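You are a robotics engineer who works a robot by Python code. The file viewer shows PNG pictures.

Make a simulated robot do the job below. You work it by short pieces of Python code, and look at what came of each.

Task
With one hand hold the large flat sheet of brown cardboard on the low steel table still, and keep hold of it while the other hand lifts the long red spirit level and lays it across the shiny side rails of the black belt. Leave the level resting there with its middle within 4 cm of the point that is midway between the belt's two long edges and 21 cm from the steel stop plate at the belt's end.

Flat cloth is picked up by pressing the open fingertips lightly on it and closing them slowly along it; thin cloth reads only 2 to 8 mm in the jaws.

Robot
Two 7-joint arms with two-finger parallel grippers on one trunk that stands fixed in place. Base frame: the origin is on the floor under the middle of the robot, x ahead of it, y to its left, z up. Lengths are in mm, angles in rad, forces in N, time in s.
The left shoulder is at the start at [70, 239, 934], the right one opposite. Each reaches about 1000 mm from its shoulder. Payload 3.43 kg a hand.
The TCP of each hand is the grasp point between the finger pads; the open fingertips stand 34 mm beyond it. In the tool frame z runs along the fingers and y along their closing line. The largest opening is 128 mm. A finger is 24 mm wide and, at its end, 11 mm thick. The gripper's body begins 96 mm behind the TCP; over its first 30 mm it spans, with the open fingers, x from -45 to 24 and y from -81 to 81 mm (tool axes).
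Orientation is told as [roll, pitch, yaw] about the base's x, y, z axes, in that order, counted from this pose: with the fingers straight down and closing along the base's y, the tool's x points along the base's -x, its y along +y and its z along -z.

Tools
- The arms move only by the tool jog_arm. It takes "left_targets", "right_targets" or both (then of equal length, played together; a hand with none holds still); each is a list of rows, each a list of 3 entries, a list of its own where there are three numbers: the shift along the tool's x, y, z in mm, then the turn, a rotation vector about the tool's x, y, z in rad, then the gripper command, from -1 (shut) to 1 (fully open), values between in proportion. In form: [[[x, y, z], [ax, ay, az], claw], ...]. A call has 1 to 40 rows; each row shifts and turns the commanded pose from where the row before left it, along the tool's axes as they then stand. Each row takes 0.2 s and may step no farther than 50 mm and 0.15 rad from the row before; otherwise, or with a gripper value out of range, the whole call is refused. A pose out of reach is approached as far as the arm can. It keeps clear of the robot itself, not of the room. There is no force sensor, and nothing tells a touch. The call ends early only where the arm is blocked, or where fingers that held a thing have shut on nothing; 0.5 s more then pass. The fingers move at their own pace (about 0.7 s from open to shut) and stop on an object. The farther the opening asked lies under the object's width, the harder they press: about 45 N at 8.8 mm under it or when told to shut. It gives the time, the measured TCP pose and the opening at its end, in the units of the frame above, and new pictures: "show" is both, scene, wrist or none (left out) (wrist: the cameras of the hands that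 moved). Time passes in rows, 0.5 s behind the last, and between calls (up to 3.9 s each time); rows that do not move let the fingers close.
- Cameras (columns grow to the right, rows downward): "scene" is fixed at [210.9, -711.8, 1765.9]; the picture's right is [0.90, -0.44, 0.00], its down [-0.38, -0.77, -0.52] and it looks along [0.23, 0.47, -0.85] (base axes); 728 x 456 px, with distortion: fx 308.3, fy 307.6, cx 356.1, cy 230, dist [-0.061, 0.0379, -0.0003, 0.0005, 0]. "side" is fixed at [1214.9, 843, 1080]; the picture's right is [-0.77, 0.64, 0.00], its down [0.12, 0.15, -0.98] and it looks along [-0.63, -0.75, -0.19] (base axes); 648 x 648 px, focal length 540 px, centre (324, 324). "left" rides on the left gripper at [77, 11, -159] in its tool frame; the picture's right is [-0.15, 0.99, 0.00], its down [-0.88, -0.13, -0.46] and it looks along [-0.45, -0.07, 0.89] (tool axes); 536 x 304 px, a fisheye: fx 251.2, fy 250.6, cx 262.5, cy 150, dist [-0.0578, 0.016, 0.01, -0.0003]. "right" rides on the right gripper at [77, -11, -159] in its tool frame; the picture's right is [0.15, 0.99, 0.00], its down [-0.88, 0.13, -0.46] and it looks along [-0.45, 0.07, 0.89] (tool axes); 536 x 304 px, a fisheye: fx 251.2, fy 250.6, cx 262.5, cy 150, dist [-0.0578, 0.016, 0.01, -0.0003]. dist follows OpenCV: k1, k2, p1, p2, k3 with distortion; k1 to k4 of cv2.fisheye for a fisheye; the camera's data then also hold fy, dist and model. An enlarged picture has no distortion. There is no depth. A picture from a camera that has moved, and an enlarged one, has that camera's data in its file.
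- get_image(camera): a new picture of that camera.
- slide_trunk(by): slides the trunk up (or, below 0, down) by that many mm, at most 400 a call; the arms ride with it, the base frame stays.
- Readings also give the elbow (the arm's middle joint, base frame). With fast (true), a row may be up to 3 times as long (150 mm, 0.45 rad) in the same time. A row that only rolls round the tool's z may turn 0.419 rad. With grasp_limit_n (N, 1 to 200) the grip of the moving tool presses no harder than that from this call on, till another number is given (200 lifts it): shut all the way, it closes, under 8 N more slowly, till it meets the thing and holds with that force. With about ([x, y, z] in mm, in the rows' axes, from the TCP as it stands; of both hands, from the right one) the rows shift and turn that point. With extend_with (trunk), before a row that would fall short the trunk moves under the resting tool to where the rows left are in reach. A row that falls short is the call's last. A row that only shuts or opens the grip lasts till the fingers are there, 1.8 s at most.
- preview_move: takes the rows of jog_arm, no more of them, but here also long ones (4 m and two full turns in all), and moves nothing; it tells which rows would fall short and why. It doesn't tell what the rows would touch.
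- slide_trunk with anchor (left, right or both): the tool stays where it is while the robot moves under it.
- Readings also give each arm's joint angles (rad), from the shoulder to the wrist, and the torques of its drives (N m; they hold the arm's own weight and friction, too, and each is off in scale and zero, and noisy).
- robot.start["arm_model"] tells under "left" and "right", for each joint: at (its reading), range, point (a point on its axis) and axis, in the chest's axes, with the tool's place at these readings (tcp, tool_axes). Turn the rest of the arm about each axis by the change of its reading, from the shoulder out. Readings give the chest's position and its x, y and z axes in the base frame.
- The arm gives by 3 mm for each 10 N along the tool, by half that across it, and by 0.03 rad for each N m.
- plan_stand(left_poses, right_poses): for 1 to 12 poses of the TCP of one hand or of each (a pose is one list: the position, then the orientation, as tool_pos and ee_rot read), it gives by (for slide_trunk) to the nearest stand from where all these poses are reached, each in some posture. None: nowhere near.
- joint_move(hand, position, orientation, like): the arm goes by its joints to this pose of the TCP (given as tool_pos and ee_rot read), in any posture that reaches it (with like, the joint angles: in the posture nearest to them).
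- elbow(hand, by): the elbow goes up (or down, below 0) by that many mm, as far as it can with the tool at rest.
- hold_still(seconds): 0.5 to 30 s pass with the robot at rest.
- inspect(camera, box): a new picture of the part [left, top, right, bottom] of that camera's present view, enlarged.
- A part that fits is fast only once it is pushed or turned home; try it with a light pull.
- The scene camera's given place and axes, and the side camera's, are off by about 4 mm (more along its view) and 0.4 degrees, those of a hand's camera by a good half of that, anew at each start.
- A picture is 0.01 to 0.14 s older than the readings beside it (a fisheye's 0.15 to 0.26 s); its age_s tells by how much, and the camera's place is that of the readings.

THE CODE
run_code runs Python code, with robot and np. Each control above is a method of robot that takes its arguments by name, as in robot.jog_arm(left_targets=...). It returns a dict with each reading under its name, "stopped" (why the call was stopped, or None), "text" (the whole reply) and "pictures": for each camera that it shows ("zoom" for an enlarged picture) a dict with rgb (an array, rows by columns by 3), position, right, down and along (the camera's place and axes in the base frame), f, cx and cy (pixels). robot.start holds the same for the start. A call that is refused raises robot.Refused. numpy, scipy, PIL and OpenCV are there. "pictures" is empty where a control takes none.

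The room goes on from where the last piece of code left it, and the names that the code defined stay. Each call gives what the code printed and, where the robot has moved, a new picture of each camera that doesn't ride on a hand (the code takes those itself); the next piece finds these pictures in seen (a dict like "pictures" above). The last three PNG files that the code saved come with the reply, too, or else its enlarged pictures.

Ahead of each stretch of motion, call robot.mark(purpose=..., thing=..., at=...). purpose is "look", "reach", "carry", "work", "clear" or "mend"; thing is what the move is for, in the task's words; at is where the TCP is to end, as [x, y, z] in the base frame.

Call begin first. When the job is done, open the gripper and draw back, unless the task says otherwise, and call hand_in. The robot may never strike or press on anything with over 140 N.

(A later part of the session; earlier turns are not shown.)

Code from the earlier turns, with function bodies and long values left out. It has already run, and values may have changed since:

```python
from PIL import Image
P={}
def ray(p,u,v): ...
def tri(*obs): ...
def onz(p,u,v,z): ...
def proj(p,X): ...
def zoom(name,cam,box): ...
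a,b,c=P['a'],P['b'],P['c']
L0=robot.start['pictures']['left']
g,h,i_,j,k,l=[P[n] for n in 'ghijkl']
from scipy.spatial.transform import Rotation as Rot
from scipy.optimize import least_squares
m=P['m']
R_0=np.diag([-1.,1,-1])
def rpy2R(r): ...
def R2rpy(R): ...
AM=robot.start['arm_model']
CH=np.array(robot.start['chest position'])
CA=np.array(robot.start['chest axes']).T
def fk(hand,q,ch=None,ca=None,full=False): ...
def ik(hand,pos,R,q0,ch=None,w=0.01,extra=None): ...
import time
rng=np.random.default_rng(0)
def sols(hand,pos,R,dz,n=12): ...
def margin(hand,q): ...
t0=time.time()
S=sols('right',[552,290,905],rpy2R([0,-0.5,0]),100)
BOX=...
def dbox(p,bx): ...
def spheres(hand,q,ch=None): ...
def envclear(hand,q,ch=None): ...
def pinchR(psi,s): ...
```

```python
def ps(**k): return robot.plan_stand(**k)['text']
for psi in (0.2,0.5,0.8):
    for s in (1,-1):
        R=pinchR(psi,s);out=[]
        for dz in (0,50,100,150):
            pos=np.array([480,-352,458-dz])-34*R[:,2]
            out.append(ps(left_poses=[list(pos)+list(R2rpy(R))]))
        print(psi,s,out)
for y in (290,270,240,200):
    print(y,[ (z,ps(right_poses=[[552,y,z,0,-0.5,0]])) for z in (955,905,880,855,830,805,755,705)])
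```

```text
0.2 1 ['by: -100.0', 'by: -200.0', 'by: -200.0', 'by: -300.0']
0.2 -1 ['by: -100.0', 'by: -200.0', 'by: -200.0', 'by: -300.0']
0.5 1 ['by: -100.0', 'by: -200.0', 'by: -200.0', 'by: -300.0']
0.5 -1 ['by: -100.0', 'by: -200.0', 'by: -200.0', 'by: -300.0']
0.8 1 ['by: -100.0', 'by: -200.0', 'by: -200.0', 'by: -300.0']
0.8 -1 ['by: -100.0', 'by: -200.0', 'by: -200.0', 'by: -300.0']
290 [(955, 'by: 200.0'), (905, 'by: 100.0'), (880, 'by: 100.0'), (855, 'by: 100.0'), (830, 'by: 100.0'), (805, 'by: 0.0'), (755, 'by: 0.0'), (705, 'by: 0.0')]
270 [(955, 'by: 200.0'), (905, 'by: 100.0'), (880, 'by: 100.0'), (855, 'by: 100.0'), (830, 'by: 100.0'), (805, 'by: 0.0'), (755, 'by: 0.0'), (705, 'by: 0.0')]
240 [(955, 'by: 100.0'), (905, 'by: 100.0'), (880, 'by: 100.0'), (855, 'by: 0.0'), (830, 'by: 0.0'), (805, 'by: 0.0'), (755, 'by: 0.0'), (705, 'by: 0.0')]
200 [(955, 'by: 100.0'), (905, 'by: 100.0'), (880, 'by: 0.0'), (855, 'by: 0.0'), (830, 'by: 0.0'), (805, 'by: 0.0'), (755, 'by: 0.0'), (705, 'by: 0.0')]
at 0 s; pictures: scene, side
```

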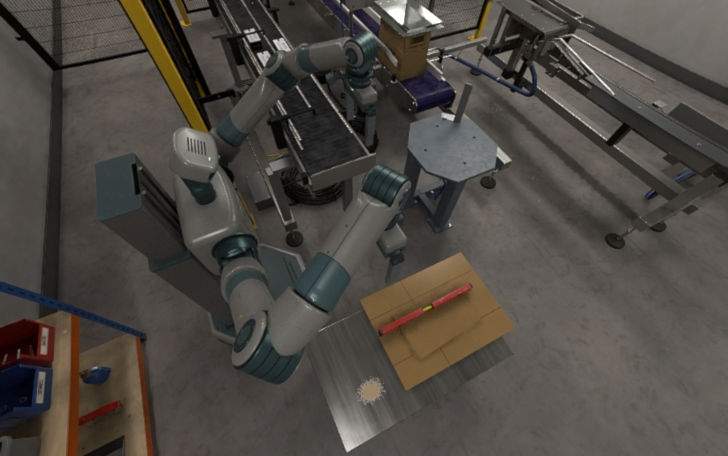

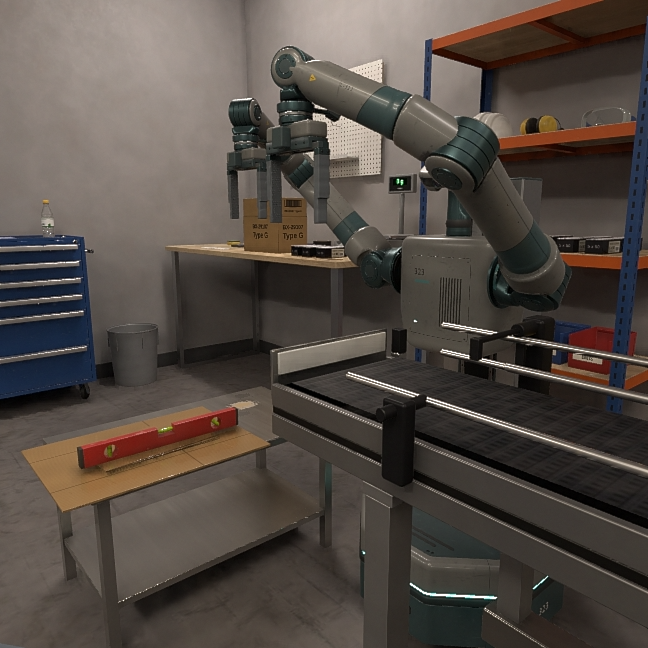

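```python
ST=dict(robot.start)
def cur(hand): return np.array(ST[hand+'_tool_pos'],float),rpy2R(ST[hand+'_ee_rot'])
def rows_from(p0,R0_,poses,claws):
    rows=[];p,R=np.array(p0,float),R0_
    if np.isscalar(claws): claws=[claws]*len(poses)
    for (pn,Rn),cl in zip(poses,claws):
        pn=np.array(pn,float)
        rows.append([[float(x) for x in R.T@(pn-p)],[float(x) for x in Rot.from_matrix(R.T@Rn).as_rotvec()],float(cl)]);p,R=pn,Rn
    return rows
pl,Rl=cur('left');pr,Rr=cur('right')
for psi in (0.2,0.5):
  for s in (1,-1):
    R=pinchR(psi,s);pos=np.array([480,-352,458])-34*R[:,2]
    r=robot.preview_move(left_targets=rows_from(pl,Rl,[(pos-60*R[:,2],R),(pos,R)],0))
    print(psi,s,np.linalg.norm(Rot.from_matrix(Rl.T@R).as_rotvec()),r['text'])
print(r.keys())
r=robot.preview_move(right_targets=rows_from(pr,Rr,[([650,-497,513],rpy2R([0,-0.6,0])),([600,-400,950],rpy2R([0,-0.6,0])),([552,290,950],rpy2R([0,-0.4,0])),([552,290,905],rpy2R([0,-0.4,0]))],0))
print(r['text'])
```

```text
0.2 1 3.002334336587857 every row is in reach
0.2 -1 1.5818529739312153 every row is in reach
0.5 1 2.7918107496315376 every row is in reach
0.5 -1 1.6332245495272883 every row is in reach
dict_keys(['stopped', 'text', 'every row is in reach', 'pictures'])
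right hand would fall short: row 1, 3, 4 (row 1: joint 1, 5 at its end (1 is at the shoulder); short by 21.0 mm and 0.017 rad; the last pose is in reach with the trunk moved by 50.0 mm; with extend_with the robot looks for a place from which the rows are in reach)
at 0 s; pictures: scene, side
```

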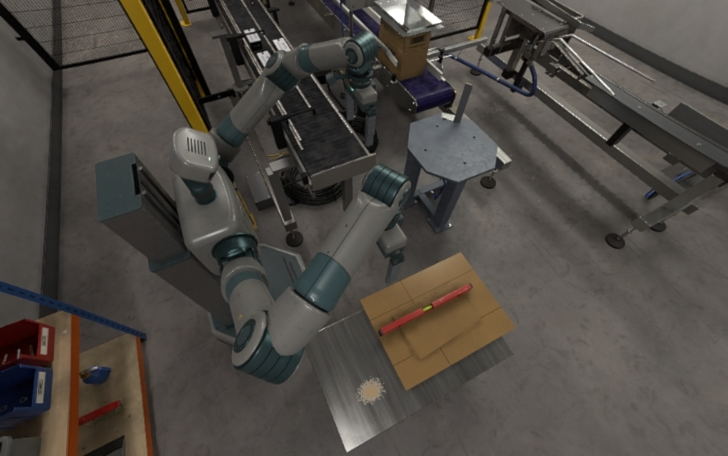

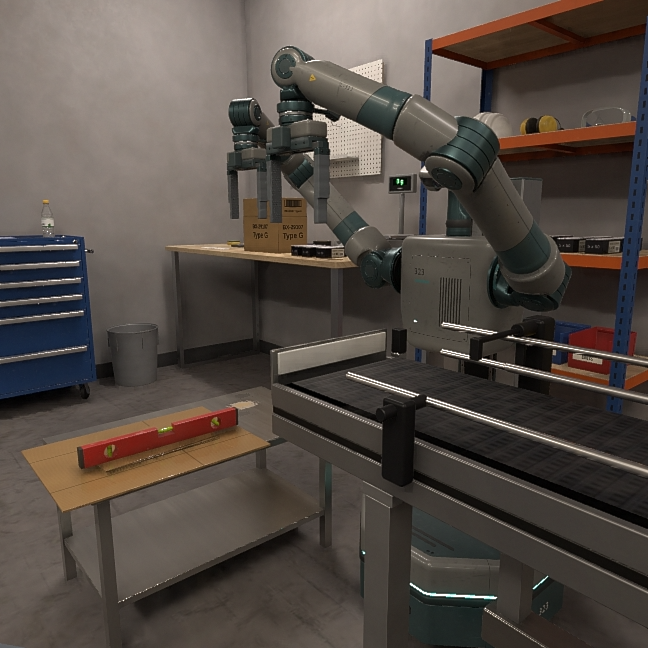

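```python
sc=robot.start['pictures']['scene']
print('fence foot',onz(sc,248,222,0),onz(i_,205,330,0),onz(l,345,118,0))
print('blue table',onz(sc,440,228,0))
R=pinchR(0.35,-1);tip=np.array([455,-352,458.]);pos=tip-34*R[:,2]
q0=np.array(ST['left_joint angles'])
for dz in (0,40):
  for back in (0,50):
    for j3 in (-1.0,-1.15,-1.3):
        q,er=ik('left',pos-back*R[:,2],R,np.array([0.3,-0.07,j3,1.2,2.25,-0.4,-0.4]),CH+[0,0,dz],extra=lambda q,pts:[10*(q[2]-j3)])
        print(dz,back,q.round(2),round(er,1),fk('left',q,CH+[0,0,dz],full=True)[2][[3,5]].round(0).tolist(),envclear('left',q,CH+[0,0,dz]),
          'descent',min((envclear('left',q,CH+[0,0,dd]) for dd in range(dz,400,20)),key=lambda x:x[1]))
        if back:
            for D in (300,350,400):
                print('     swing',D,min((envclear('left',q0+(q-q0)*t,CH+[0,0,D]) for t in np.linspace(0,1,40)),key=lambda x:x[1]))
zoom('p','scene',[130,20,290,240])
zoom('q','left',[250,0,400,40])
zoom('r','right',[380,40,500,160])
```

```text
fence foot [ 51.4 640.8  -0. ] [ 79.  604.2  -0. ] [ 48.4 637.3   0. ]
blue table [1204.1   16.4    0. ]
0 0 [ 0.21 -0.09 -1.    1.29  2.07 -0.25 -0.38] 0.0 [[175.0, 176.0, 522.0], [362.0, -98.0, 458.0]] ('leg', 77) descent ('sensor', 54)
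0 0 [ 0.29 -0.04 -1.15  1.29  2.61 -0.16 -0.8 ] 0.0 [[207.0, 193.0, 529.0], [362.0, -98.0, 458.0]] ('leg', 47) descent ('sensor', 38)
0 0 [ 0.32 -0.03 -1.19  1.29  2.86 -0.15 -1.01] 0.0 [[216.0, 198.0, 532.0], [362.0, -98.0, 458.0]] ('leg', 40) descent ('sensor', 34)
0 50 [ 0.16  0.03 -1.    1.44  1.99 -0.25 -0.28] 0.0 [[156.0, 224.0, 513.0], [345.0, -51.0, 458.0]] ('leg', 53) descent ('sensor', 44)
     swing 300 ('sensor', -59)
     swing 350 ('sensor', -30)
     swing 400 ('sensor', 11)
0 50 [ 0.25  0.07 -1.15  1.44  2.53 -0.14 -0.71] 0.0 [[190.0, 242.0, 521.0], [345.0, -51.0, 458.0]] ('leg', 15) descent ('leg', 15)
     swing 300 ('sensor', -63)
     swing 350 ('sensor', -35)
     swing 400 ('sensor', 7)
0 50 [ 0.28  0.09 -1.2   1.44  2.86 -0.13 -1.  ] 0.0 [[202.0, 248.0, 525.0], [345.0, -51.0, 458.0]] ('leg', 3) descent ('leg', 3)
     swing 300 ('sensor', -61)
     swing 350 ('sensor', -36)
     swing 400 ('sensor', 7)
40 0 [ 0.22 -0.11 -1.    1.13  2.41 -0.33 -0.75] 0.0 [[178.0, 164.0, 565.0], [362.0, -98.0, 458.0]] ('leg', 84) descent ('sensor', 56)
40 0 [ 0.29 -0.07 -1.15  1.13  2.85 -0.28 -1.05] 0.0 [[205.0, 179.0, 570.0], [362.0, -98.0, 458.0]] ('leg', 61) descent ('sensor', 42)
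40 0 [ 0.29 -0.07 -1.15  1.13  2.86 -0.28 -1.06] 0.1 [[206.0, 179.0, 570.0], [362.0, -98.0, 458.0]] ('leg', 60) descent ('sensor', 42)
40 50 [ 0.16  0.   -1.    1.29  2.34 -0.32 -0.66] 0.0 [[157.0, 213.0, 554.0], [345.0, -51.0, 458.0]] ('leg', 59) descent ('sensor', 46)
     swing 300 ('sensor', -63)
     swing 350 ('sensor', -42)
     swing 400 ('sensor', -7)
40 50 [ 0.25  0.04 -1.15  1.29  2.81 -0.25 -1.01] 0.0 [[187.0, 230.0, 560.0], [345.0, -51.0, 458.0]] ('leg', 26) descent ('leg', 26)
     swing 300 ('sensor', -63)
     swing 350 ('sensor', -46)
     swing 400 ('sensor', -9)
40 50 [ 0.25  0.05 -1.16  1.29  2.86 -0.25 -1.05] 0.1 [[190.0, 231.0, 561.0], [345.0, -51.0, 458.0]] ('leg', 23) descent ('leg', 23)
     swing 300 ('sensor', -63)
     swing 350 ('sensor', -46)
     swing 400 ('sensor', -10)
p (453, 728, 3) 618.6
q (536, 536, 3) 666.1
r (536, 536, 3) 460.0
at 0 s; pictures: p.png, q.png, r.png
```

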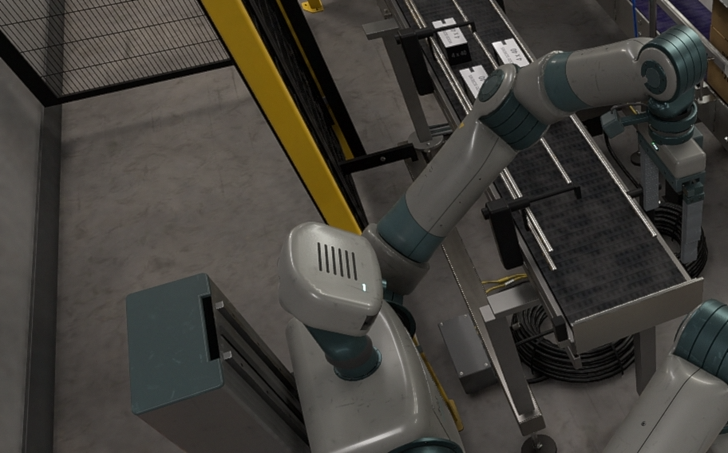

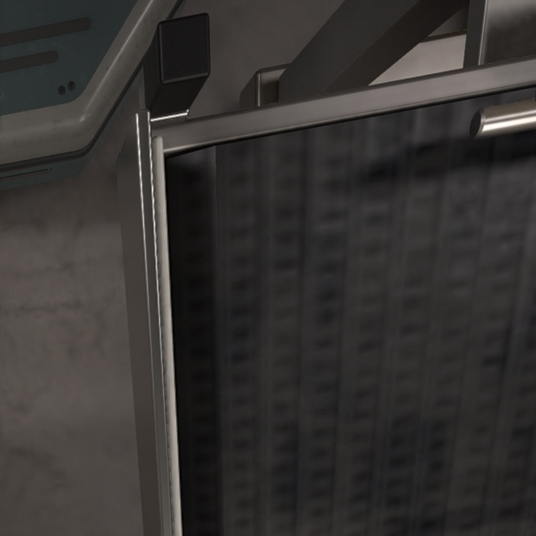

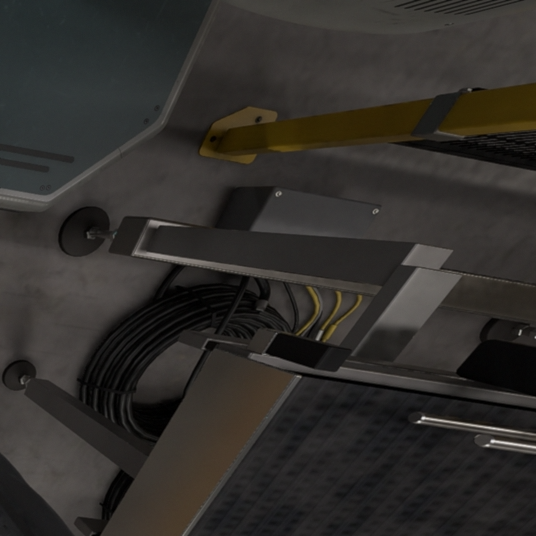

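```python
r_=P['r'];q_=P['q']
print('leg top corner -x-y',tri((r_,412,243),(i_,252,160)))
print('leg top corner -x+y',tri((r_,452,249),(i_,245,137)))
print('leg foot',tri((r_,152,228),(i_,313,319)))
print('beam end',tri((r_,143,218),(i_,313,334)))
print('foot',tri((r_,85,231),(i_,347,379)))
print('jbox screw1',tri((r_,279,194),(i_,216,247)))
print('jbox screw2',tri((r_,375,211),(i_,182,164)))
print('rod a',tri((r_,246,278),(i_,309,195)))
print('rod b',tri((r_,219,333),(i_,372,174)))
print('bracket end',tri((r_,183,339),(i_,414,238)))
print('sensor top',tri((r_,335,357),(i_,379,157),(q_,184,47)))
zoom('s','scene',[265,140,335,215])
zoom('t','right',[410,50,490,140])
```

```text
leg top corner -x-y (array([265.9, 349.4, 664.5]), [0.6, 0.6])
leg top corner -x+y (array([268.2, 368.1, 690. ]), [0.0, 0.0])
leg foot (array([269.7, 386.5, 205. ]), [2.8, 2.8])
beam end (array([257.8, 326.9, 247.4]), [3.5, 3.5])
foot (array([289. , 336.5,  62.8]), [0.7, 0.7])
jbox screw1 (array([162. , 669.5, 144.1]), [0.7, 0.7])
jbox screw2 (array([161.2, 905.1, 140.8]), [0.5, 0.5])
rod a (array([342.4, 594. , 265.9]), [13.0, 13.0])
rod b (array([452.5, 542.8, 323.8]), [11.8, 11.8])
bracket end (array([407.8,  92. , 711.7]), [3.0, 3.0])
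sensor top (array([386. , 105.1, 855.7]), [0.4, 0.4, 0.6])
s (453, 728, 3) 1838.2
t (536, 536, 3) 657.0
at 0 s; pictures: s.png, t.png
```

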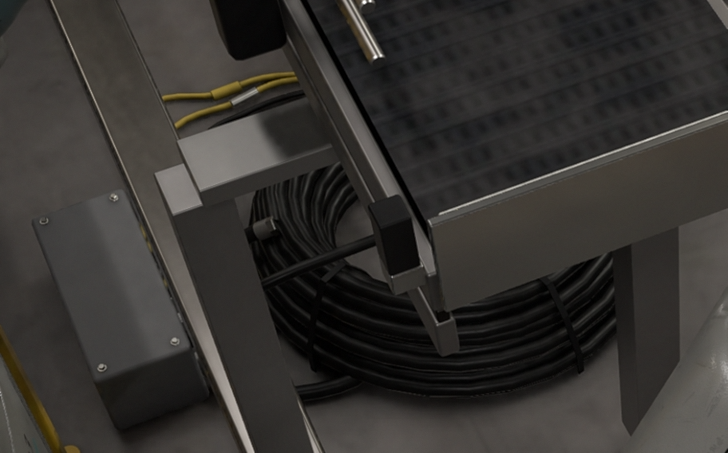

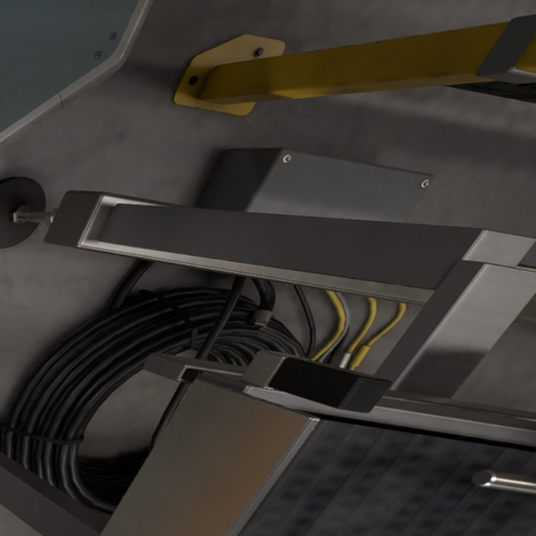

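```python
BOX['leg']=([260,325,100],[420,390,712]);BOX['beam']=([250,300,100],[330,1500,300])
def thr(tipxy,psi,s=-1):
    R=pinchR(psi,s);lo,hi=300,800
    for _ in range(6):
        z=(lo+hi)/2;pos=np.array([*tipxy,z])-34*R[:,2]
        if ps(left_poses=[list(pos)+list(R2rpy(R))])=='by: 0.0': hi=z
        else: lo=z
    pos=np.array([*tipxy,hi])-34*R[:,2];w=pos-236*R[:,2]
    return round(hi),round(np.linalg.norm(pos-[70,239,934])),round(np.linalg.norm(w-[70,239,934])),w.round(0)
for tp,psi in (((445,-350),0),((445,-350),0.35),((445,-350),0.7),((520,-350),0.35),((445,-300),0.35),((445,-200),0.35),((300,-350),0.35)):
    print(tp,psi,thr(tp,psi))
zoom('u','side',[380,200,590,380])
zoom('v','scene',[150,120,290,300])
```

```text
(445, -350) 0 (558, 768, 620, array([445., -80., 558.]))
(445, -350) 0.35 (495, 797, 620, array([352., -96., 495.]))
(445, -350) 0.7 (495, 796, 616, array([ 271., -143.,  495.]))
(520, -350) 0.35 (558, 802, 618, array([427., -96., 558.]))
(445, -300) 0.35 (464, 781, 618, array([352., -46., 464.]))
(445, -200) 0.35 (417, 752, 617, array([352.,  54., 417.]))
(300, -350) 0.35 (433, 780, 619, array([207., -96., 433.]))
u (648, 648, 3) 1666.1
v (453, 728, 3) 757.1
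at 0 s; pictures: scene, side, u.png, v.png
```

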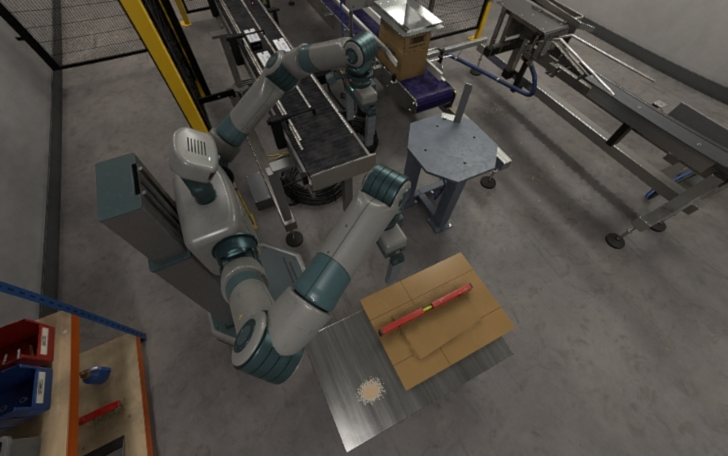

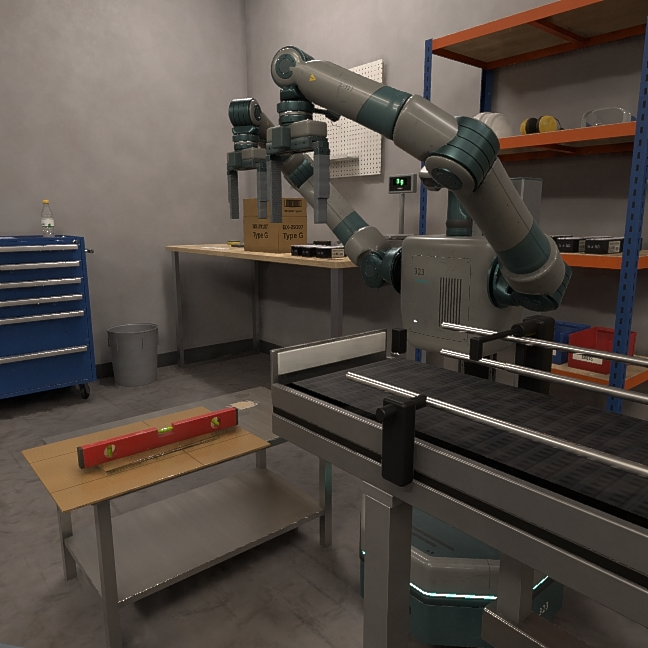

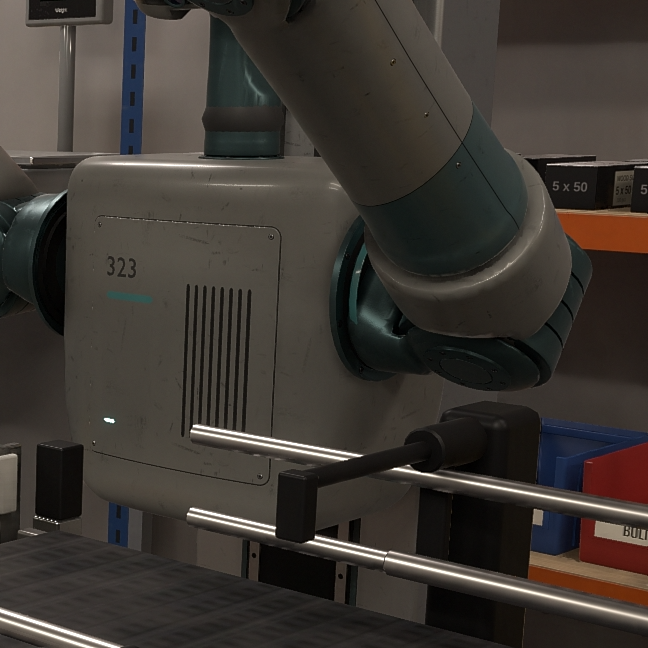

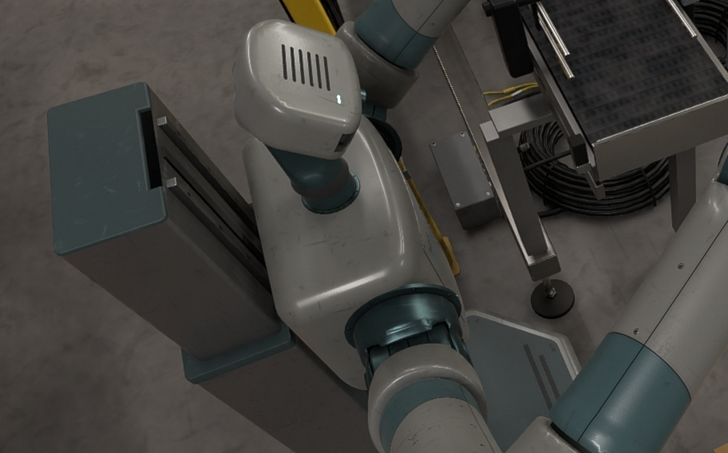

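```python
for y in (110,125,140,163,240): print(y,proj(P['u'],[70,y,934]).round(0))
R=pinchR(0.4,-1);tip=np.array([452,-352,458.]);pos=tip-34*R[:,2]
res=[]
for off in ([0,0,0],[-20,45,0],[-50,45,0],[-20,30,60],[-20,0,90],[-50,0,90]):
  for j3 in (-0.85,-1.0,-1.1):
    dz=-20
    q,er=ik('left',pos+off,R,np.array([0.3,-0.07,j3,1.2,2.0,-0.4,-0.4]),CH+[0,0,dz],extra=lambda q,pts:[10*(q[2]-j3)])
    path=[q0+(q-q0)*t for t in np.linspace(0,1,40)]
    tp=np.array([fk('left',x)[0] for x in path]);u_=(tp[-1]-tp[0]);u_/=np.linalg.norm(u_)
    dev=np.linalg.norm(np.cross(tp-tp[0],u_),axis=1).max()
    print(off,q.round(2),round(er,1),'desc',min((envclear('left',q,CH+[0,0,dd]) for dd in range(dz,400,20)),key=lambda x:x[1]),
      'swing',[min((envclear('left',x,CH+[0,0,D]) for x in path),key=lambda x:x[1]) for D in (400,)],'dev',round(dev),'sink',round(tp[-1,2]-tp[:,2].min()))
print(tp[::4].round(0))
```

```text
110 [348. 290.]
125 [365. 292.]
140 [382. 293.]
163 [409. 296.]
240 [506. 306.]
[0, 0, 0] [ 0.09 -0.15 -0.85  1.38  1.6  -0.31 -0.06] 0.0 desc ('sensor', 86) swing [('sensor', 42)] dev 96 sink 0
[0, 0, 0] [ 0.18 -0.08 -1.    1.38  1.81 -0.18 -0.14] 0.0 desc ('sensor', 68) swing [('sensor', 34)] dev 97 sink 0
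[0, 0, 0] [ 0.24 -0.05 -1.1   1.38  2.16 -0.09 -0.4 ] 0.0 desc ('sensor', 56) swing [('sensor', 30)] dev 88 sink 0
[-20, 45, 0] [ 0.03 -0.05 -0.85  1.52  1.53 -0.32  0.03] 0.0 desc ('sensor', 74) swing [('sensor', 31)] dev 106 sink 0
[-20, 45, 0] [ 0.12  0.02 -1.    1.52  1.68 -0.17  0.01] 0.0 desc ('sensor', 62) swing [('sensor', 25)] dev 111 sink 0
[-20, 45, 0] [ 0.19  0.06 -1.1   1.52  1.92 -0.08 -0.16] 0.0 desc ('sensor', 53) swing [('sensor', 21)] dev 106 sink 0
[-50, 45, 0] [-0.04 -0.05 -0.85  1.57  1.47 -0.32  0.04] 0.0 desc ('sensor', 97) swing [('sensor', 36)] dev 116 sink 0
[-50, 45, 0] [ 0.06  0.03 -1.    1.57  1.56 -0.17  0.08] 0.0 desc ('sensor', 87) swing [('sensor', 29)] dev 126 sink 0
[-50, 45, 0] [ 0.13  0.07 -1.1   1.57  1.67 -0.07  0.04] 0.0 desc ('sensor', 79) swing [('sensor', 26)] dev 128 sink 0
[-20, 30, 60] [ 0.03 -0.08 -0.85  1.67  1.04 -0.37  0.52] 0.0 desc ('sensor', 85) swing [('sensor', 59)] dev 120 sink 0
[-20, 30, 60] [ 0.14 -0.   -1.    1.67  0.85 -0.23  0.85] 0.0 desc ('sensor', 67) swing [('sensor', 54)] dev 153 sink 0
[-20, 30, 60] [ 0.21  0.04 -1.1   1.67  0.51 -0.16  1.28] 0.0 desc ('sensor', 56) swing [('sensor', 52)] dev 195 sink 7
[-20, 0, 90] [ 0.03 -0.16 -0.85  1.68  0.86 -0.42  0.67] 0.0 desc ('sensor', 103) swing [('sensor', 72)] dev 125 sink 0
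[-20, 0, 90] [ 0.35  0.02 -1.26  1.68  2.86  0.23 -0.96] 0.1 desc ('sensor', 41) swing [('sensor', 64)] dev 91 sink 0
[-20, 0, 90] [ 0.23 -0.03 -1.1   1.68  0.34 -0.24  1.43] 0.0 desc ('sensor', 66) swing [('sensor', 65)] dev 201 sink 14
[-50, 0, 90] [-0.05 -0.17 -0.85  1.73  0.82 -0.43  0.64] 0.0 desc ('table', 124) swing [('sensor', 74)] dev 136 sink 0
[-50, 0, 90] [ 0.07 -0.08 -1.    1.73  0.58 -0.31  1.03] 0.0 desc ('sensor', 109) swing [('sensor', 69)] dev 176 sink 10
[-50, 0, 90] [ 0.15 -0.03 -1.1   1.73  0.29 -0.26  1.41] 0.0 desc ('sensor', 93) swing [('sensor', 67)] dev 213 sink 23
[[ 575.   12. 1102.]
 [ 630.  -30.  994.]
 [ 662.  -74.  886.]
 [ 671. -121.  785.]
 [ 658. -170.  697.]
 [ 627. -217.  628.]
 [ 583. -260.  579.]
 [ 532. -294.  553.]
 [ 478. -316.  545.]
 [ 426. -324.  554.]]
at 0 s; pictures: none, as the robot has not moved
```

```python
dz=-20;chf=CH+[0,0,dz]
Rg=rpy2R([0,-0.65,0]);pg=np.array([635,-497,486.])-34*Rg[:,2]
def placepose(y=290,yaw=0.06,slope=0.213,cb0=np.array([650,-497,472.]),xb=546,zb=871.5):
    T=Rot.from_euler('y',slope).as_matrix()@Rot.from_euler('z',yaw).as_matrix()
    return np.array([xb,y,zb])+T@(pg-cb0),T@Rg
pp,Rp=placepose()
qp,er=ik('right',pp,Rp,np.array([1.9,-0.36,-1.57,1.31,-1.85,1.6,-1.46]),chf);print(pp,R2rpy(Rp),qp.round(2),er,envclear('right',qp,chf))
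qr0=np.array(ST['right_joint angles'])
ppre=pg-110*Rg[:,2]
for j3 in (-0.6,-0.9,-1.2,-1.5):
    q,er=ik('right',ppre,Rg,np.array([0.7,0.9,j3,1.5,-1.5,0.8,-1.5]),chf,extra=lambda q,pts:[10*(q[2]-j3)])
    qg,er=ik('right',pg,Rg,q,chf,w=1)
    path=[qr0+(q-qr0)*t for t in np.linspace(0,1,40)]
    tp=np.array([fk('right',x,chf)[0] for x in path]);u_=(tp[-1]-tp[0]);u_/=np.linalg.norm(u_)
    print(q.round(2),qg.round(2),round(er,1),fk('right',q,chf,full=True)[2][3].round(0),'dev',np.linalg.norm(np.cross(tp-tp[0],u_),axis=1).max().round(),'sink',round(tp[-1,2]-tp[:,2].min()))
print('blue table corner',tri((sc,410,123),(L0,741/2,355/2)),onz(sc,407,152,700),onz(sc,407,152,600))
```

```text
[519.97146503 287.86670025 919.14584252] [ 0.01399339 -0.43733426  0.05272033] [ 1.99 -0.37 -1.39  1.24 -1.65  1.7  -1.59] 2.1693815929133045e-06 ('nbr', 80)
[ 0.32  1.45 -0.6   2.11 -2.28  0.89 -2.32] [ 0.41  1.19 -0.69  1.83 -2.36  0.88 -2.49] 0.0 [ 117. -662.  856.] dev 155.0 sink 0
[ 0.59  1.48 -0.9   2.11 -2.29  0.86 -2.28] [ 0.6   1.25 -0.95  1.83 -2.36  0.81 -2.38] 0.0 [ 122. -663.  871.] dev 174.0 sink 0
[ 0.86  1.49 -1.2   2.11 -2.3   0.83 -2.25] [ 0.82  1.28 -1.24  1.83 -2.38  0.74 -2.29] 0.0 [ 126. -664.  881.] dev 192.0 sink 0
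[ 1.15  1.5  -1.5   2.11 -2.31  0.81 -2.23] [ 1.05  1.29 -1.53  1.83 -2.4   0.69 -2.2 ] 0.0 [ 129. -664.  890.] dev 208.0 sink 0
blue table corner (array([949.9, 270.1, 737.3]), [47.7, 47.7]) [914.7 157.8 700. ] [980.7 239.4 600. ]
at 0 s; pictures: none, as the robot has not moved
```

```python
for j2 in (1.35,1.2,1.05):
    q,er=ik('right',ppre,Rg,np.array([-0.1,j2,-0.1,2.1,-2.2,1.0,-2.3]),chf,extra=lambda q,pts:[10*(q[1]-j2)])
    qg,er=ik('right',pg,Rg,q,chf,w=1)
    path=[qr0+(q-qr0)*t for t in np.linspace(0,1,40)]
    tp=np.array([fk('right',x,chf)[0] for x in path]);u_=(tp[-1]-tp[0]);u_/=np.linalg.norm(u_)
    print(q.round(2),qg.round(2),round(er,1),fk('right',q,chf,full=True)[2][3].round(0),'dev',np.linalg.norm(np.cross(tp-tp[0],u_),axis=1).max().round(),'sink',round(tp[-1,2]-tp[:,2].min()),envclear('right',qg,chf))
zoom('w','scene',[395,100,510,240])
zoom('x','left',[260,120,400,220])
```

```text
[ 0.05  1.35 -0.25  2.11 -2.26  1.   -2.43] [ 0.25  1.08 -0.41  1.83 -2.36  1.   -2.63] 0.0 [ 107. -655.  814.] dev 133.0 sink 0 ('table', 106)
[-0.02  1.2  -0.05  2.11 -2.26  1.14 -2.57] [ 0.19  0.98 -0.25  1.83 -2.38  1.09 -2.74] 0.0 [  99. -637.  756.] dev 125.0 sink 0 ('table', 106)
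[-0.02  1.05  0.08  2.11 -2.28  1.28 -2.7 ] [ 0.16  0.88 -0.12  1.83 -2.41  1.17 -2.84] 0.0 [  99. -612.  702.] dev 124.0 sink 0 ('table', 106)
w (453, 728, 3) 977.9
x (536, 536, 3) 818.3
at 0 s; pictures: w.png, x.png
```

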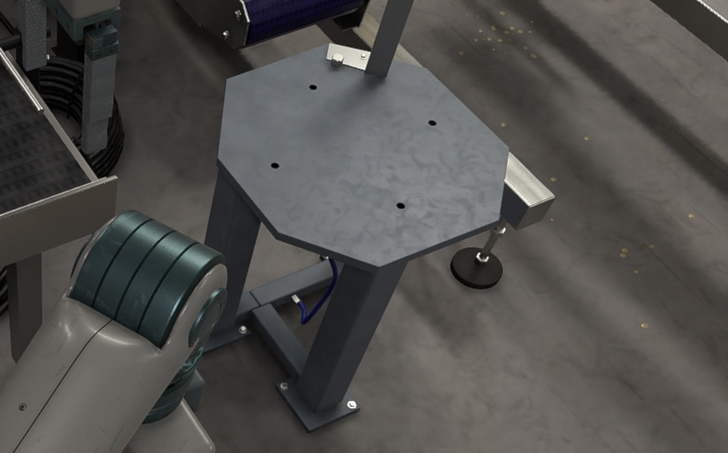

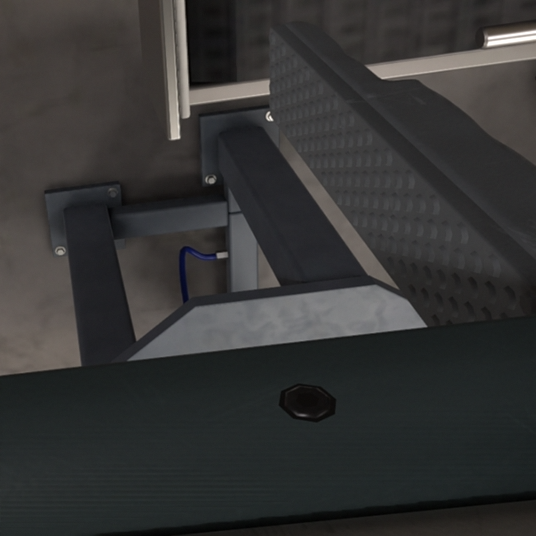

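```python
print(tri((P['w'],218,158),(P['x'],374,284)),tri((P['w'],277,232),(P['x'],196,307)))
def upd(r,show=True):
    global ST
    ST.update({k:v for k,v in r.items() if k!='pictures'})
    if show: print(r['text'])
    return r
Rpin=pinchR(0.4,-1);tip=np.array([452,-352,458.]);ppin=tip-34*Rpin[:,2]
qtuck,er=ik('left',ppin+[-25,45,30],Rpin,np.array([0.1,-0.05,-0.9,1.6,1.3,-0.3,0.3]),chf,extra=lambda q,pts:[10*(q[2]+0.88)])
path=[q0+(qtuck-q0)*t for t in np.linspace(0,1,40)]
print(qtuck.round(2),er,min((envclear('left',x,CH+[0,0,400]) for x in path),key=lambda x:x[1]))
SHEET='large flat sheet of brown cardboard';LEVEL='long red spirit level'
robot.mark(purpose='reach',thing=SHEET,at=[float(x) for x in ppin])
r=upd(robot.slide_trunk(by=400))
```

```text
(array([1072.2,  355.6,  490.1]), [2.7, 2.7]) (array([1069.3,  154.6,  494.3]), [1.0, 1.0])
[ 0.04 -0.03 -0.88  1.62  1.26 -0.31  0.34] 1.7523438057795045e-07 ('sensor', 44)
time: 5.4
left_tool_pos: [577.8, 10.2, 1499.5]
left_ee_rot: [0.001, 0.002, 0.001]
left_gripper_width: 128.2
left_joint angles: [2.178, 0.143, -1.428, 1.117, 2.053, -2.011, 1.127]
left_joint torques: [26.38, 2.25, 9.69, -1.92, 0.12, -0.19, -0.18]
left_elbow: [418.9, 266.3, 1580.3]
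right_tool_pos: [409.5, -429.5, 1505.9]
right_ee_rot: [0.001, 0.002, 0.001]
right_gripper_width: 128.2
right_joint angles: [-0.08, 2.262, 0.625, 1.682, -0.782, 1.885, -2.641]
right_joint torques: [12.02, 17.56, 6.24, -6.38, 0.05, 0.3, -0.14]
right_elbow: [118.7, -559.2, 1618.3]
trunk travel left (down, up): [-814.0, 126.0]
chest position: [3.5, -2.4, 1332.6]
chest axes: [[1.0, 0.0, -0.0033], [0.0, 1.0, 0.0016], [0.0033, -0.0016, 1.0]]
at 5 s; pictures: scene, side
```

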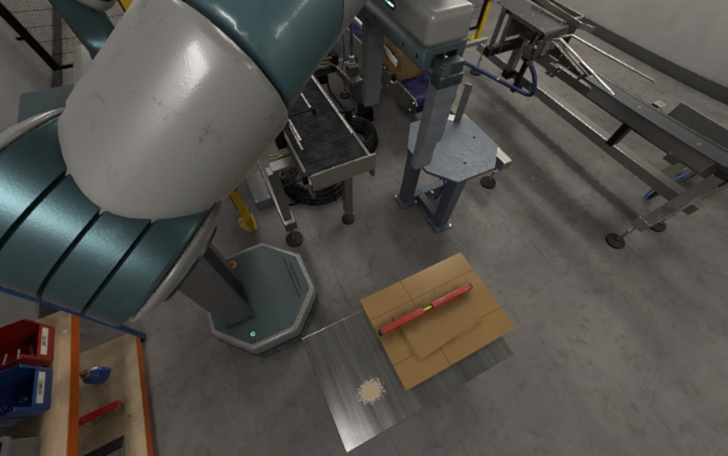

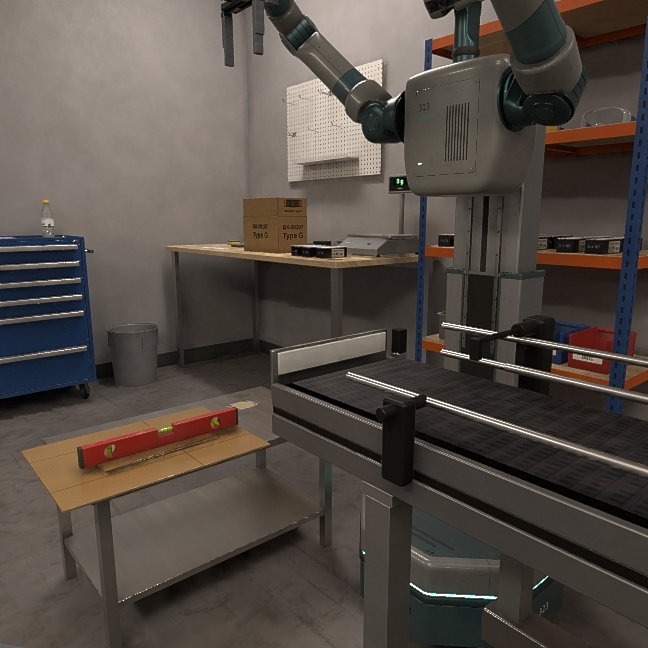

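```python
pt=ppin+[-25,45,30+420]
r=upd(robot.joint_move(hand='left',position=[float(x) for x in pt],orientation=[float(x) for x in R2rpy(Rpin)],like=[float(x) for x in qtuck]))
```

```text
time: 12.5
left_tool_pos: [414.5, -275.6, 907.6]
left_ee_rot: [-1.568, -0.001, 0.401]
left_gripper_width: 128.2
left_joint angles: [0.044, -0.016, -0.894, 1.634, 1.243, -0.291, 0.363]
left_joint torques: [8.38, -9.23, 2.75, 10.08, 0.3, 0.21, -0.13]
left_elbow: [108.2, 205.0, 904.6]
right_tool_pos: [410.8, -428.4, 1506.9]
right_ee_rot: [0.001, 0.002, 0.001]
right_gripper_width: 128.2
right_joint angles: [-0.087, 2.264, 0.628, 1.681, -0.782, 1.885, -2.639]
right_joint torques: [11.86, 16.89, 5.85, -6.21, -0.02, 0.24, -0.07]
right_elbow: [120.0, -558.2, 1618.9]
trunk travel left (down, up): [-814.0, 126.0]
chest position: [2.9, -3.9, 1334.5]
chest axes: [[1.0, 0.0, -0.002], [0.0, 1.0, 0.002], [0.002, -0.002, 1.0]]
at 13 s; pictures: scene, side
```

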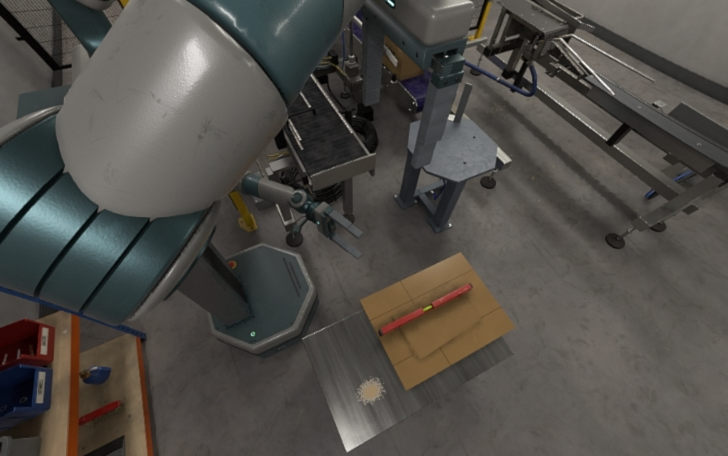

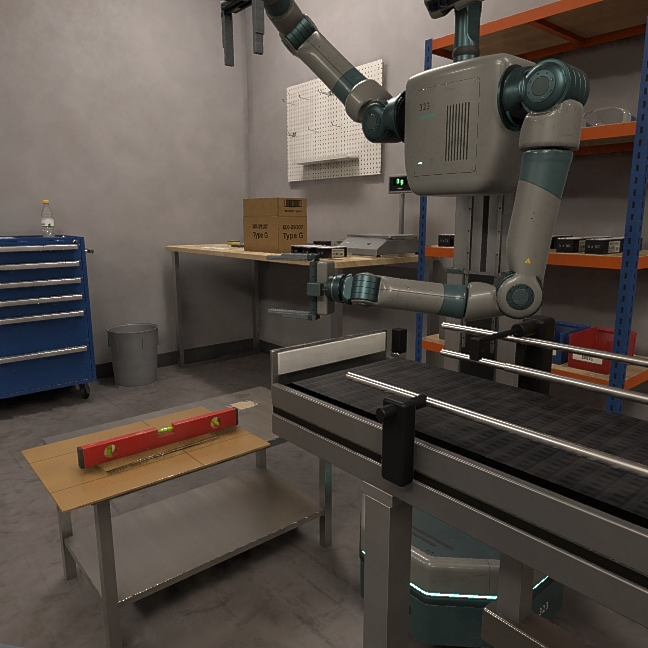

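```python
chf=CH.copy()
qpre,er=ik('right',ppre,Rg,np.array([0.05,1.3,-0.3,2.1,-2.2,1.0,-2.3]),chf,extra=lambda q,pts:[10*(q[1]-1.3)])
print(qpre.round(2),er)
robot.mark(purpose='reach',thing=LEVEL,at=[float(x) for x in pg])
r=upd(robot.joint_move(hand='right',position=[float(x) for x in ppre+[0,0,400]],orientation=[0,-0.65,0],like=[float(x) for x in qpre]))
pr,Rr=cur('right');U=np.array([0,0,400.])
for y,yaw in ((297,0),(297,0.06),(290,0.0),(290,0.06),(285,0.06),(280,0.1)):
    pp,Rp=placepose(y,yaw)
    W=[(pg+U,Rg),(pg+U+[0,0,100],Rg),(U+[580,-330,860],Rg),(U+[540,-50,970],Rp),(U+[525,130,975],Rp),(pp+U+[0,0,25],Rp),(pp+U,Rp)]
    print(y,yaw,robot.preview_move(right_targets=rows_from(pr,Rr,W,0))['text'])
```

```text
[ 0.02  1.3  -0.23  2.09 -2.3   1.   -2.46] 1.5773345130929098e-07
time: 16.1
left_tool_pos: [413.7, -276.0, 907.4]
left_ee_rot: [-1.568, -0.001, 0.401]
left_gripper_width: 128.2
left_joint angles: [0.035, -0.021, -0.885, 1.639, 1.236, -0.302, 0.363]
left_joint torques: [8.27, -9.88, 2.69, 10.03, 0.4, 0.38, -0.07]
left_elbow: [108.9, 204.3, 907.5]
right_tool_pos: [549.1, -497.2, 999.5]
right_ee_rot: [0.005, -0.647, 0.001]
right_gripper_width: 128.2
right_joint angles: [0.037, 1.314, -0.255, 2.098, -2.302, 0.988, -2.44]
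right_joint torques: [11.13, 22.09, 8.94, 0.94, -0.34, -0.47, -0.15]
right_elbow: [108.8, -654.2, 1217.6]
trunk travel left (down, up): [-814.0, 126.0]
chest position: [3.1, -3.4, 1332.4]
chest axes: [[1.0, 0.0, -0.002], [0.0, 1.0, 0.0024], [0.002, -0.0024, 1.0]]
297 0 right hand would fall short: row 6, 7 (row 6: the arm would meet the robot's body; short by 21.0 mm and 0.0 rad; no clear posture reaches the last pose from here; it does with the tool turned by [0.175, 0.192, 0.07] rad about the base axes; with extend_with the robot looks for a place from which the rows are in reach)
297 0.06 right hand would fall short: row 6, 7 (row 6: the arm would meet the robot's body; short by 10.0 mm and 0.0 rad; the last pose is in reach with the trunk moved by 50.0 mm; with extend_with the robot looks for a place from which the rows are in reach)
290 0.0 right hand would fall short: row 6, 7 (row 6: the arm would meet the robot's body; short by 13.0 mm and 0.0 rad; the last pose is in reach with the trunk moved by 50.0 mm; with extend_with the robot looks for a place from which the rows are in reach)
290 0.06 every row is in reach
285 0.06 every row is in reach
280 0.1 every row is in reach
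at 16 s; pictures: scene, side
```

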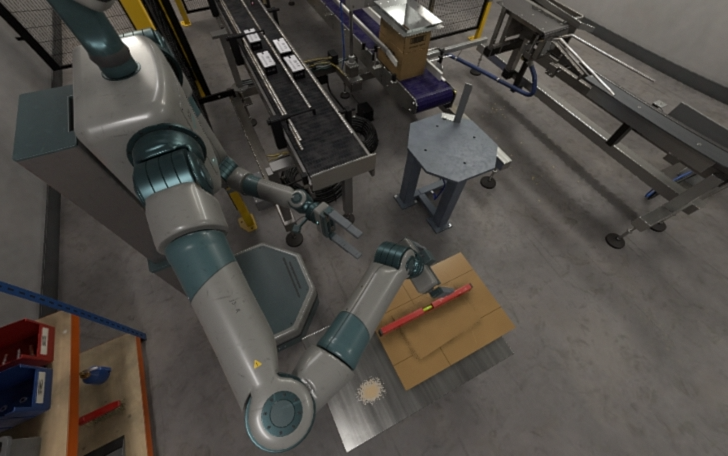

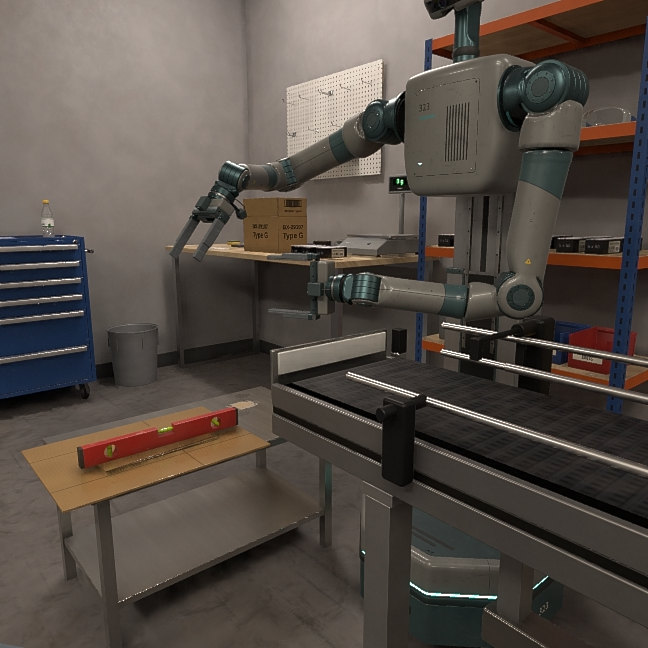

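```python
P['R1']=robot.get_image(camera='right')['pictures']['right']
zoom('belt2','scene',[275,95,385,195])
robot.mark(purpose='reach',thing=SHEET,at=[float(x) for x in ppin])
r=upd(robot.slide_trunk(by=-400))
def hand_pic(name,cam):
    P[name]=robot.get_image(camera=cam)['pictures'][cam]
    Image.fromarray(P[name]['rgb']).resize((1072,608),Image.LANCZOS).save(name+'.png')
hand_pic('L2','left');hand_pic('R2','right')
```

```text
belt2 (453, 728, 3) 1369.3
time: 21.6
left_tool_pos: [413.0, -274.5, 509.9]
left_ee_rot: [-1.569, -0.002, 0.402]
left_gripper_width: 128.2
left_joint angles: [0.037, -0.021, -0.885, 1.637, 1.236, -0.302, 0.361]
left_joint torques: [8.54, -9.72, 2.78, 10.14, 0.43, 0.42, -0.09]
left_elbow: [106.1, 204.2, 507.2]
right_tool_pos: [548.6, -498.1, 600.6]
right_ee_rot: [0.005, -0.647, 0.002]
right_gripper_width: 128.2
right_joint angles: [0.033, 1.316, -0.251, 2.096, -2.3, 0.986, -2.442]
right_joint torques: [11.08, 21.25, 8.42, 0.68, -0.52, -0.42, -0.15]
right_elbow: [105.9, -652.5, 820.8]
trunk travel left (down, up): [-414.0, 526.0]
chest position: [1.9, -2.2, 933.7]
chest axes: [[1.0, 0.0, -0.002], [0.0, 1.0, 0.0023], [0.002, -0.0023, 1.0]]
at 22 s; pictures: scene, side, belt2.png, L2.png, R2.png
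```

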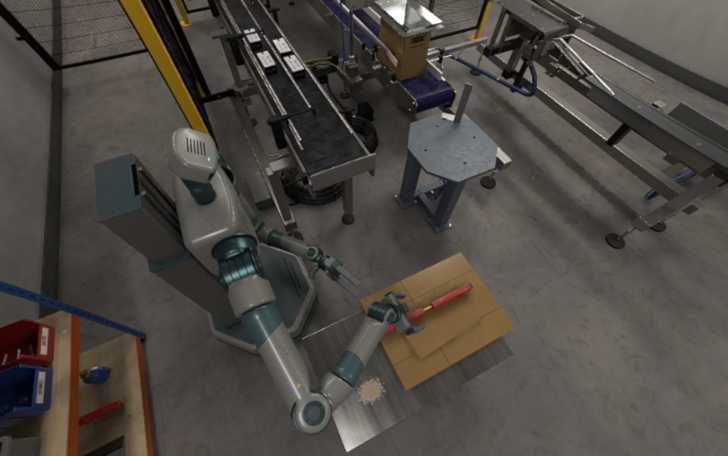

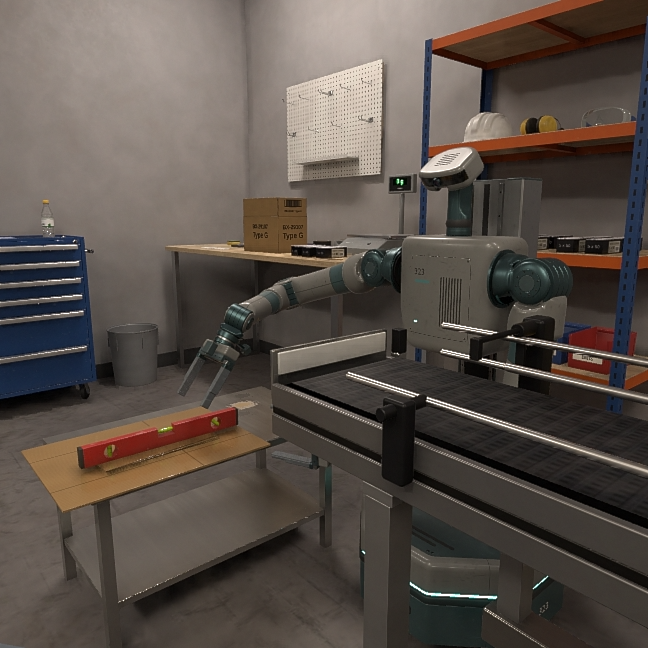

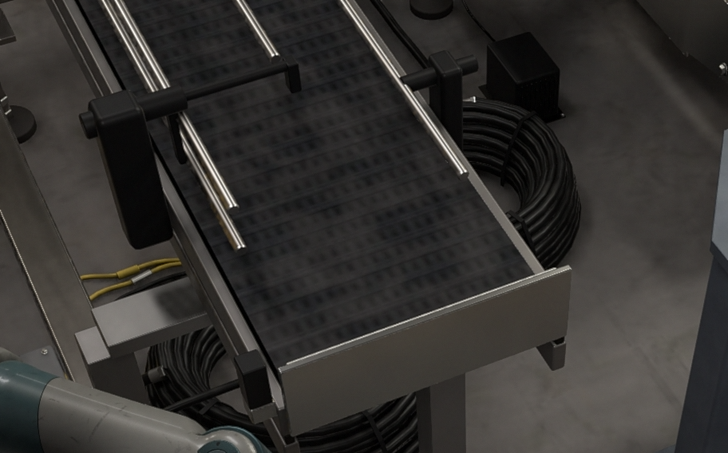

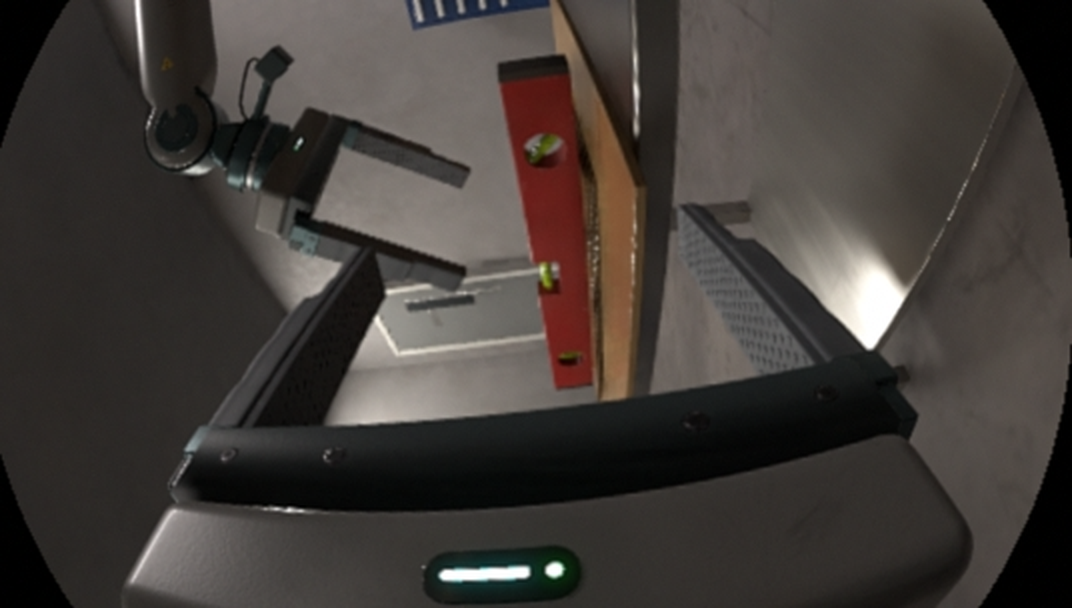

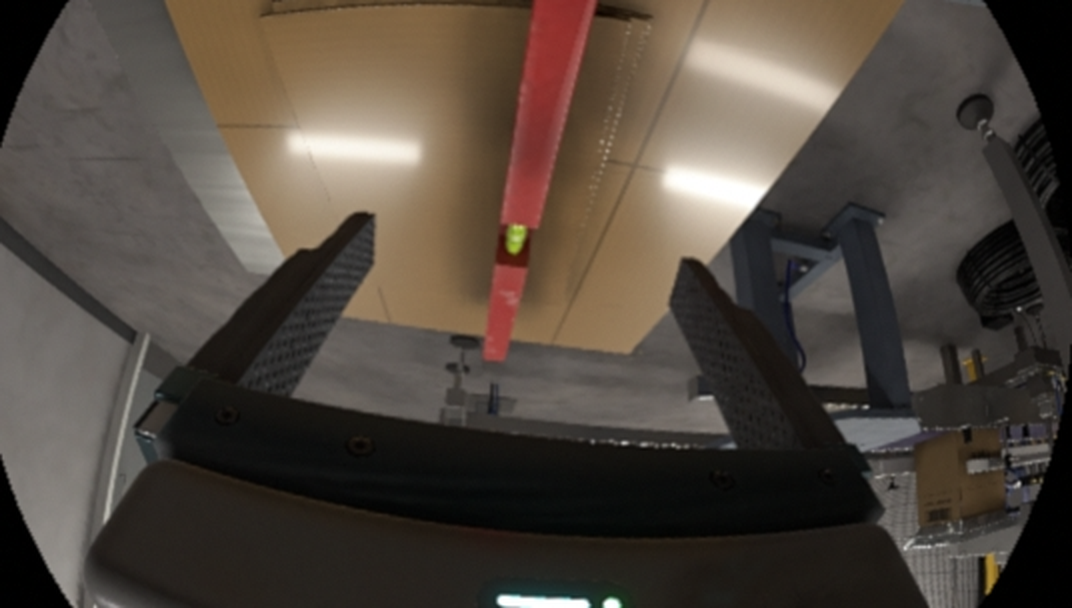

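```python
zoom('La','left',[275,50,375,150])
zoom('Lb','left',[200,20,380,205])
zoom('Ra','right',[180,0,350,190])
print(P['La']['position'],P['Ra']['position'])
```

```text
La (536, 536, 3) 1132.0
Lb (536, 536, 3) 601.1
Ra (536, 536, 3) 588.1
[ 280.3 -158.5  498.9] [ 392.2 -509.   681.2]
at 22 s; pictures: La.png, Lb.png, Ra.png
```

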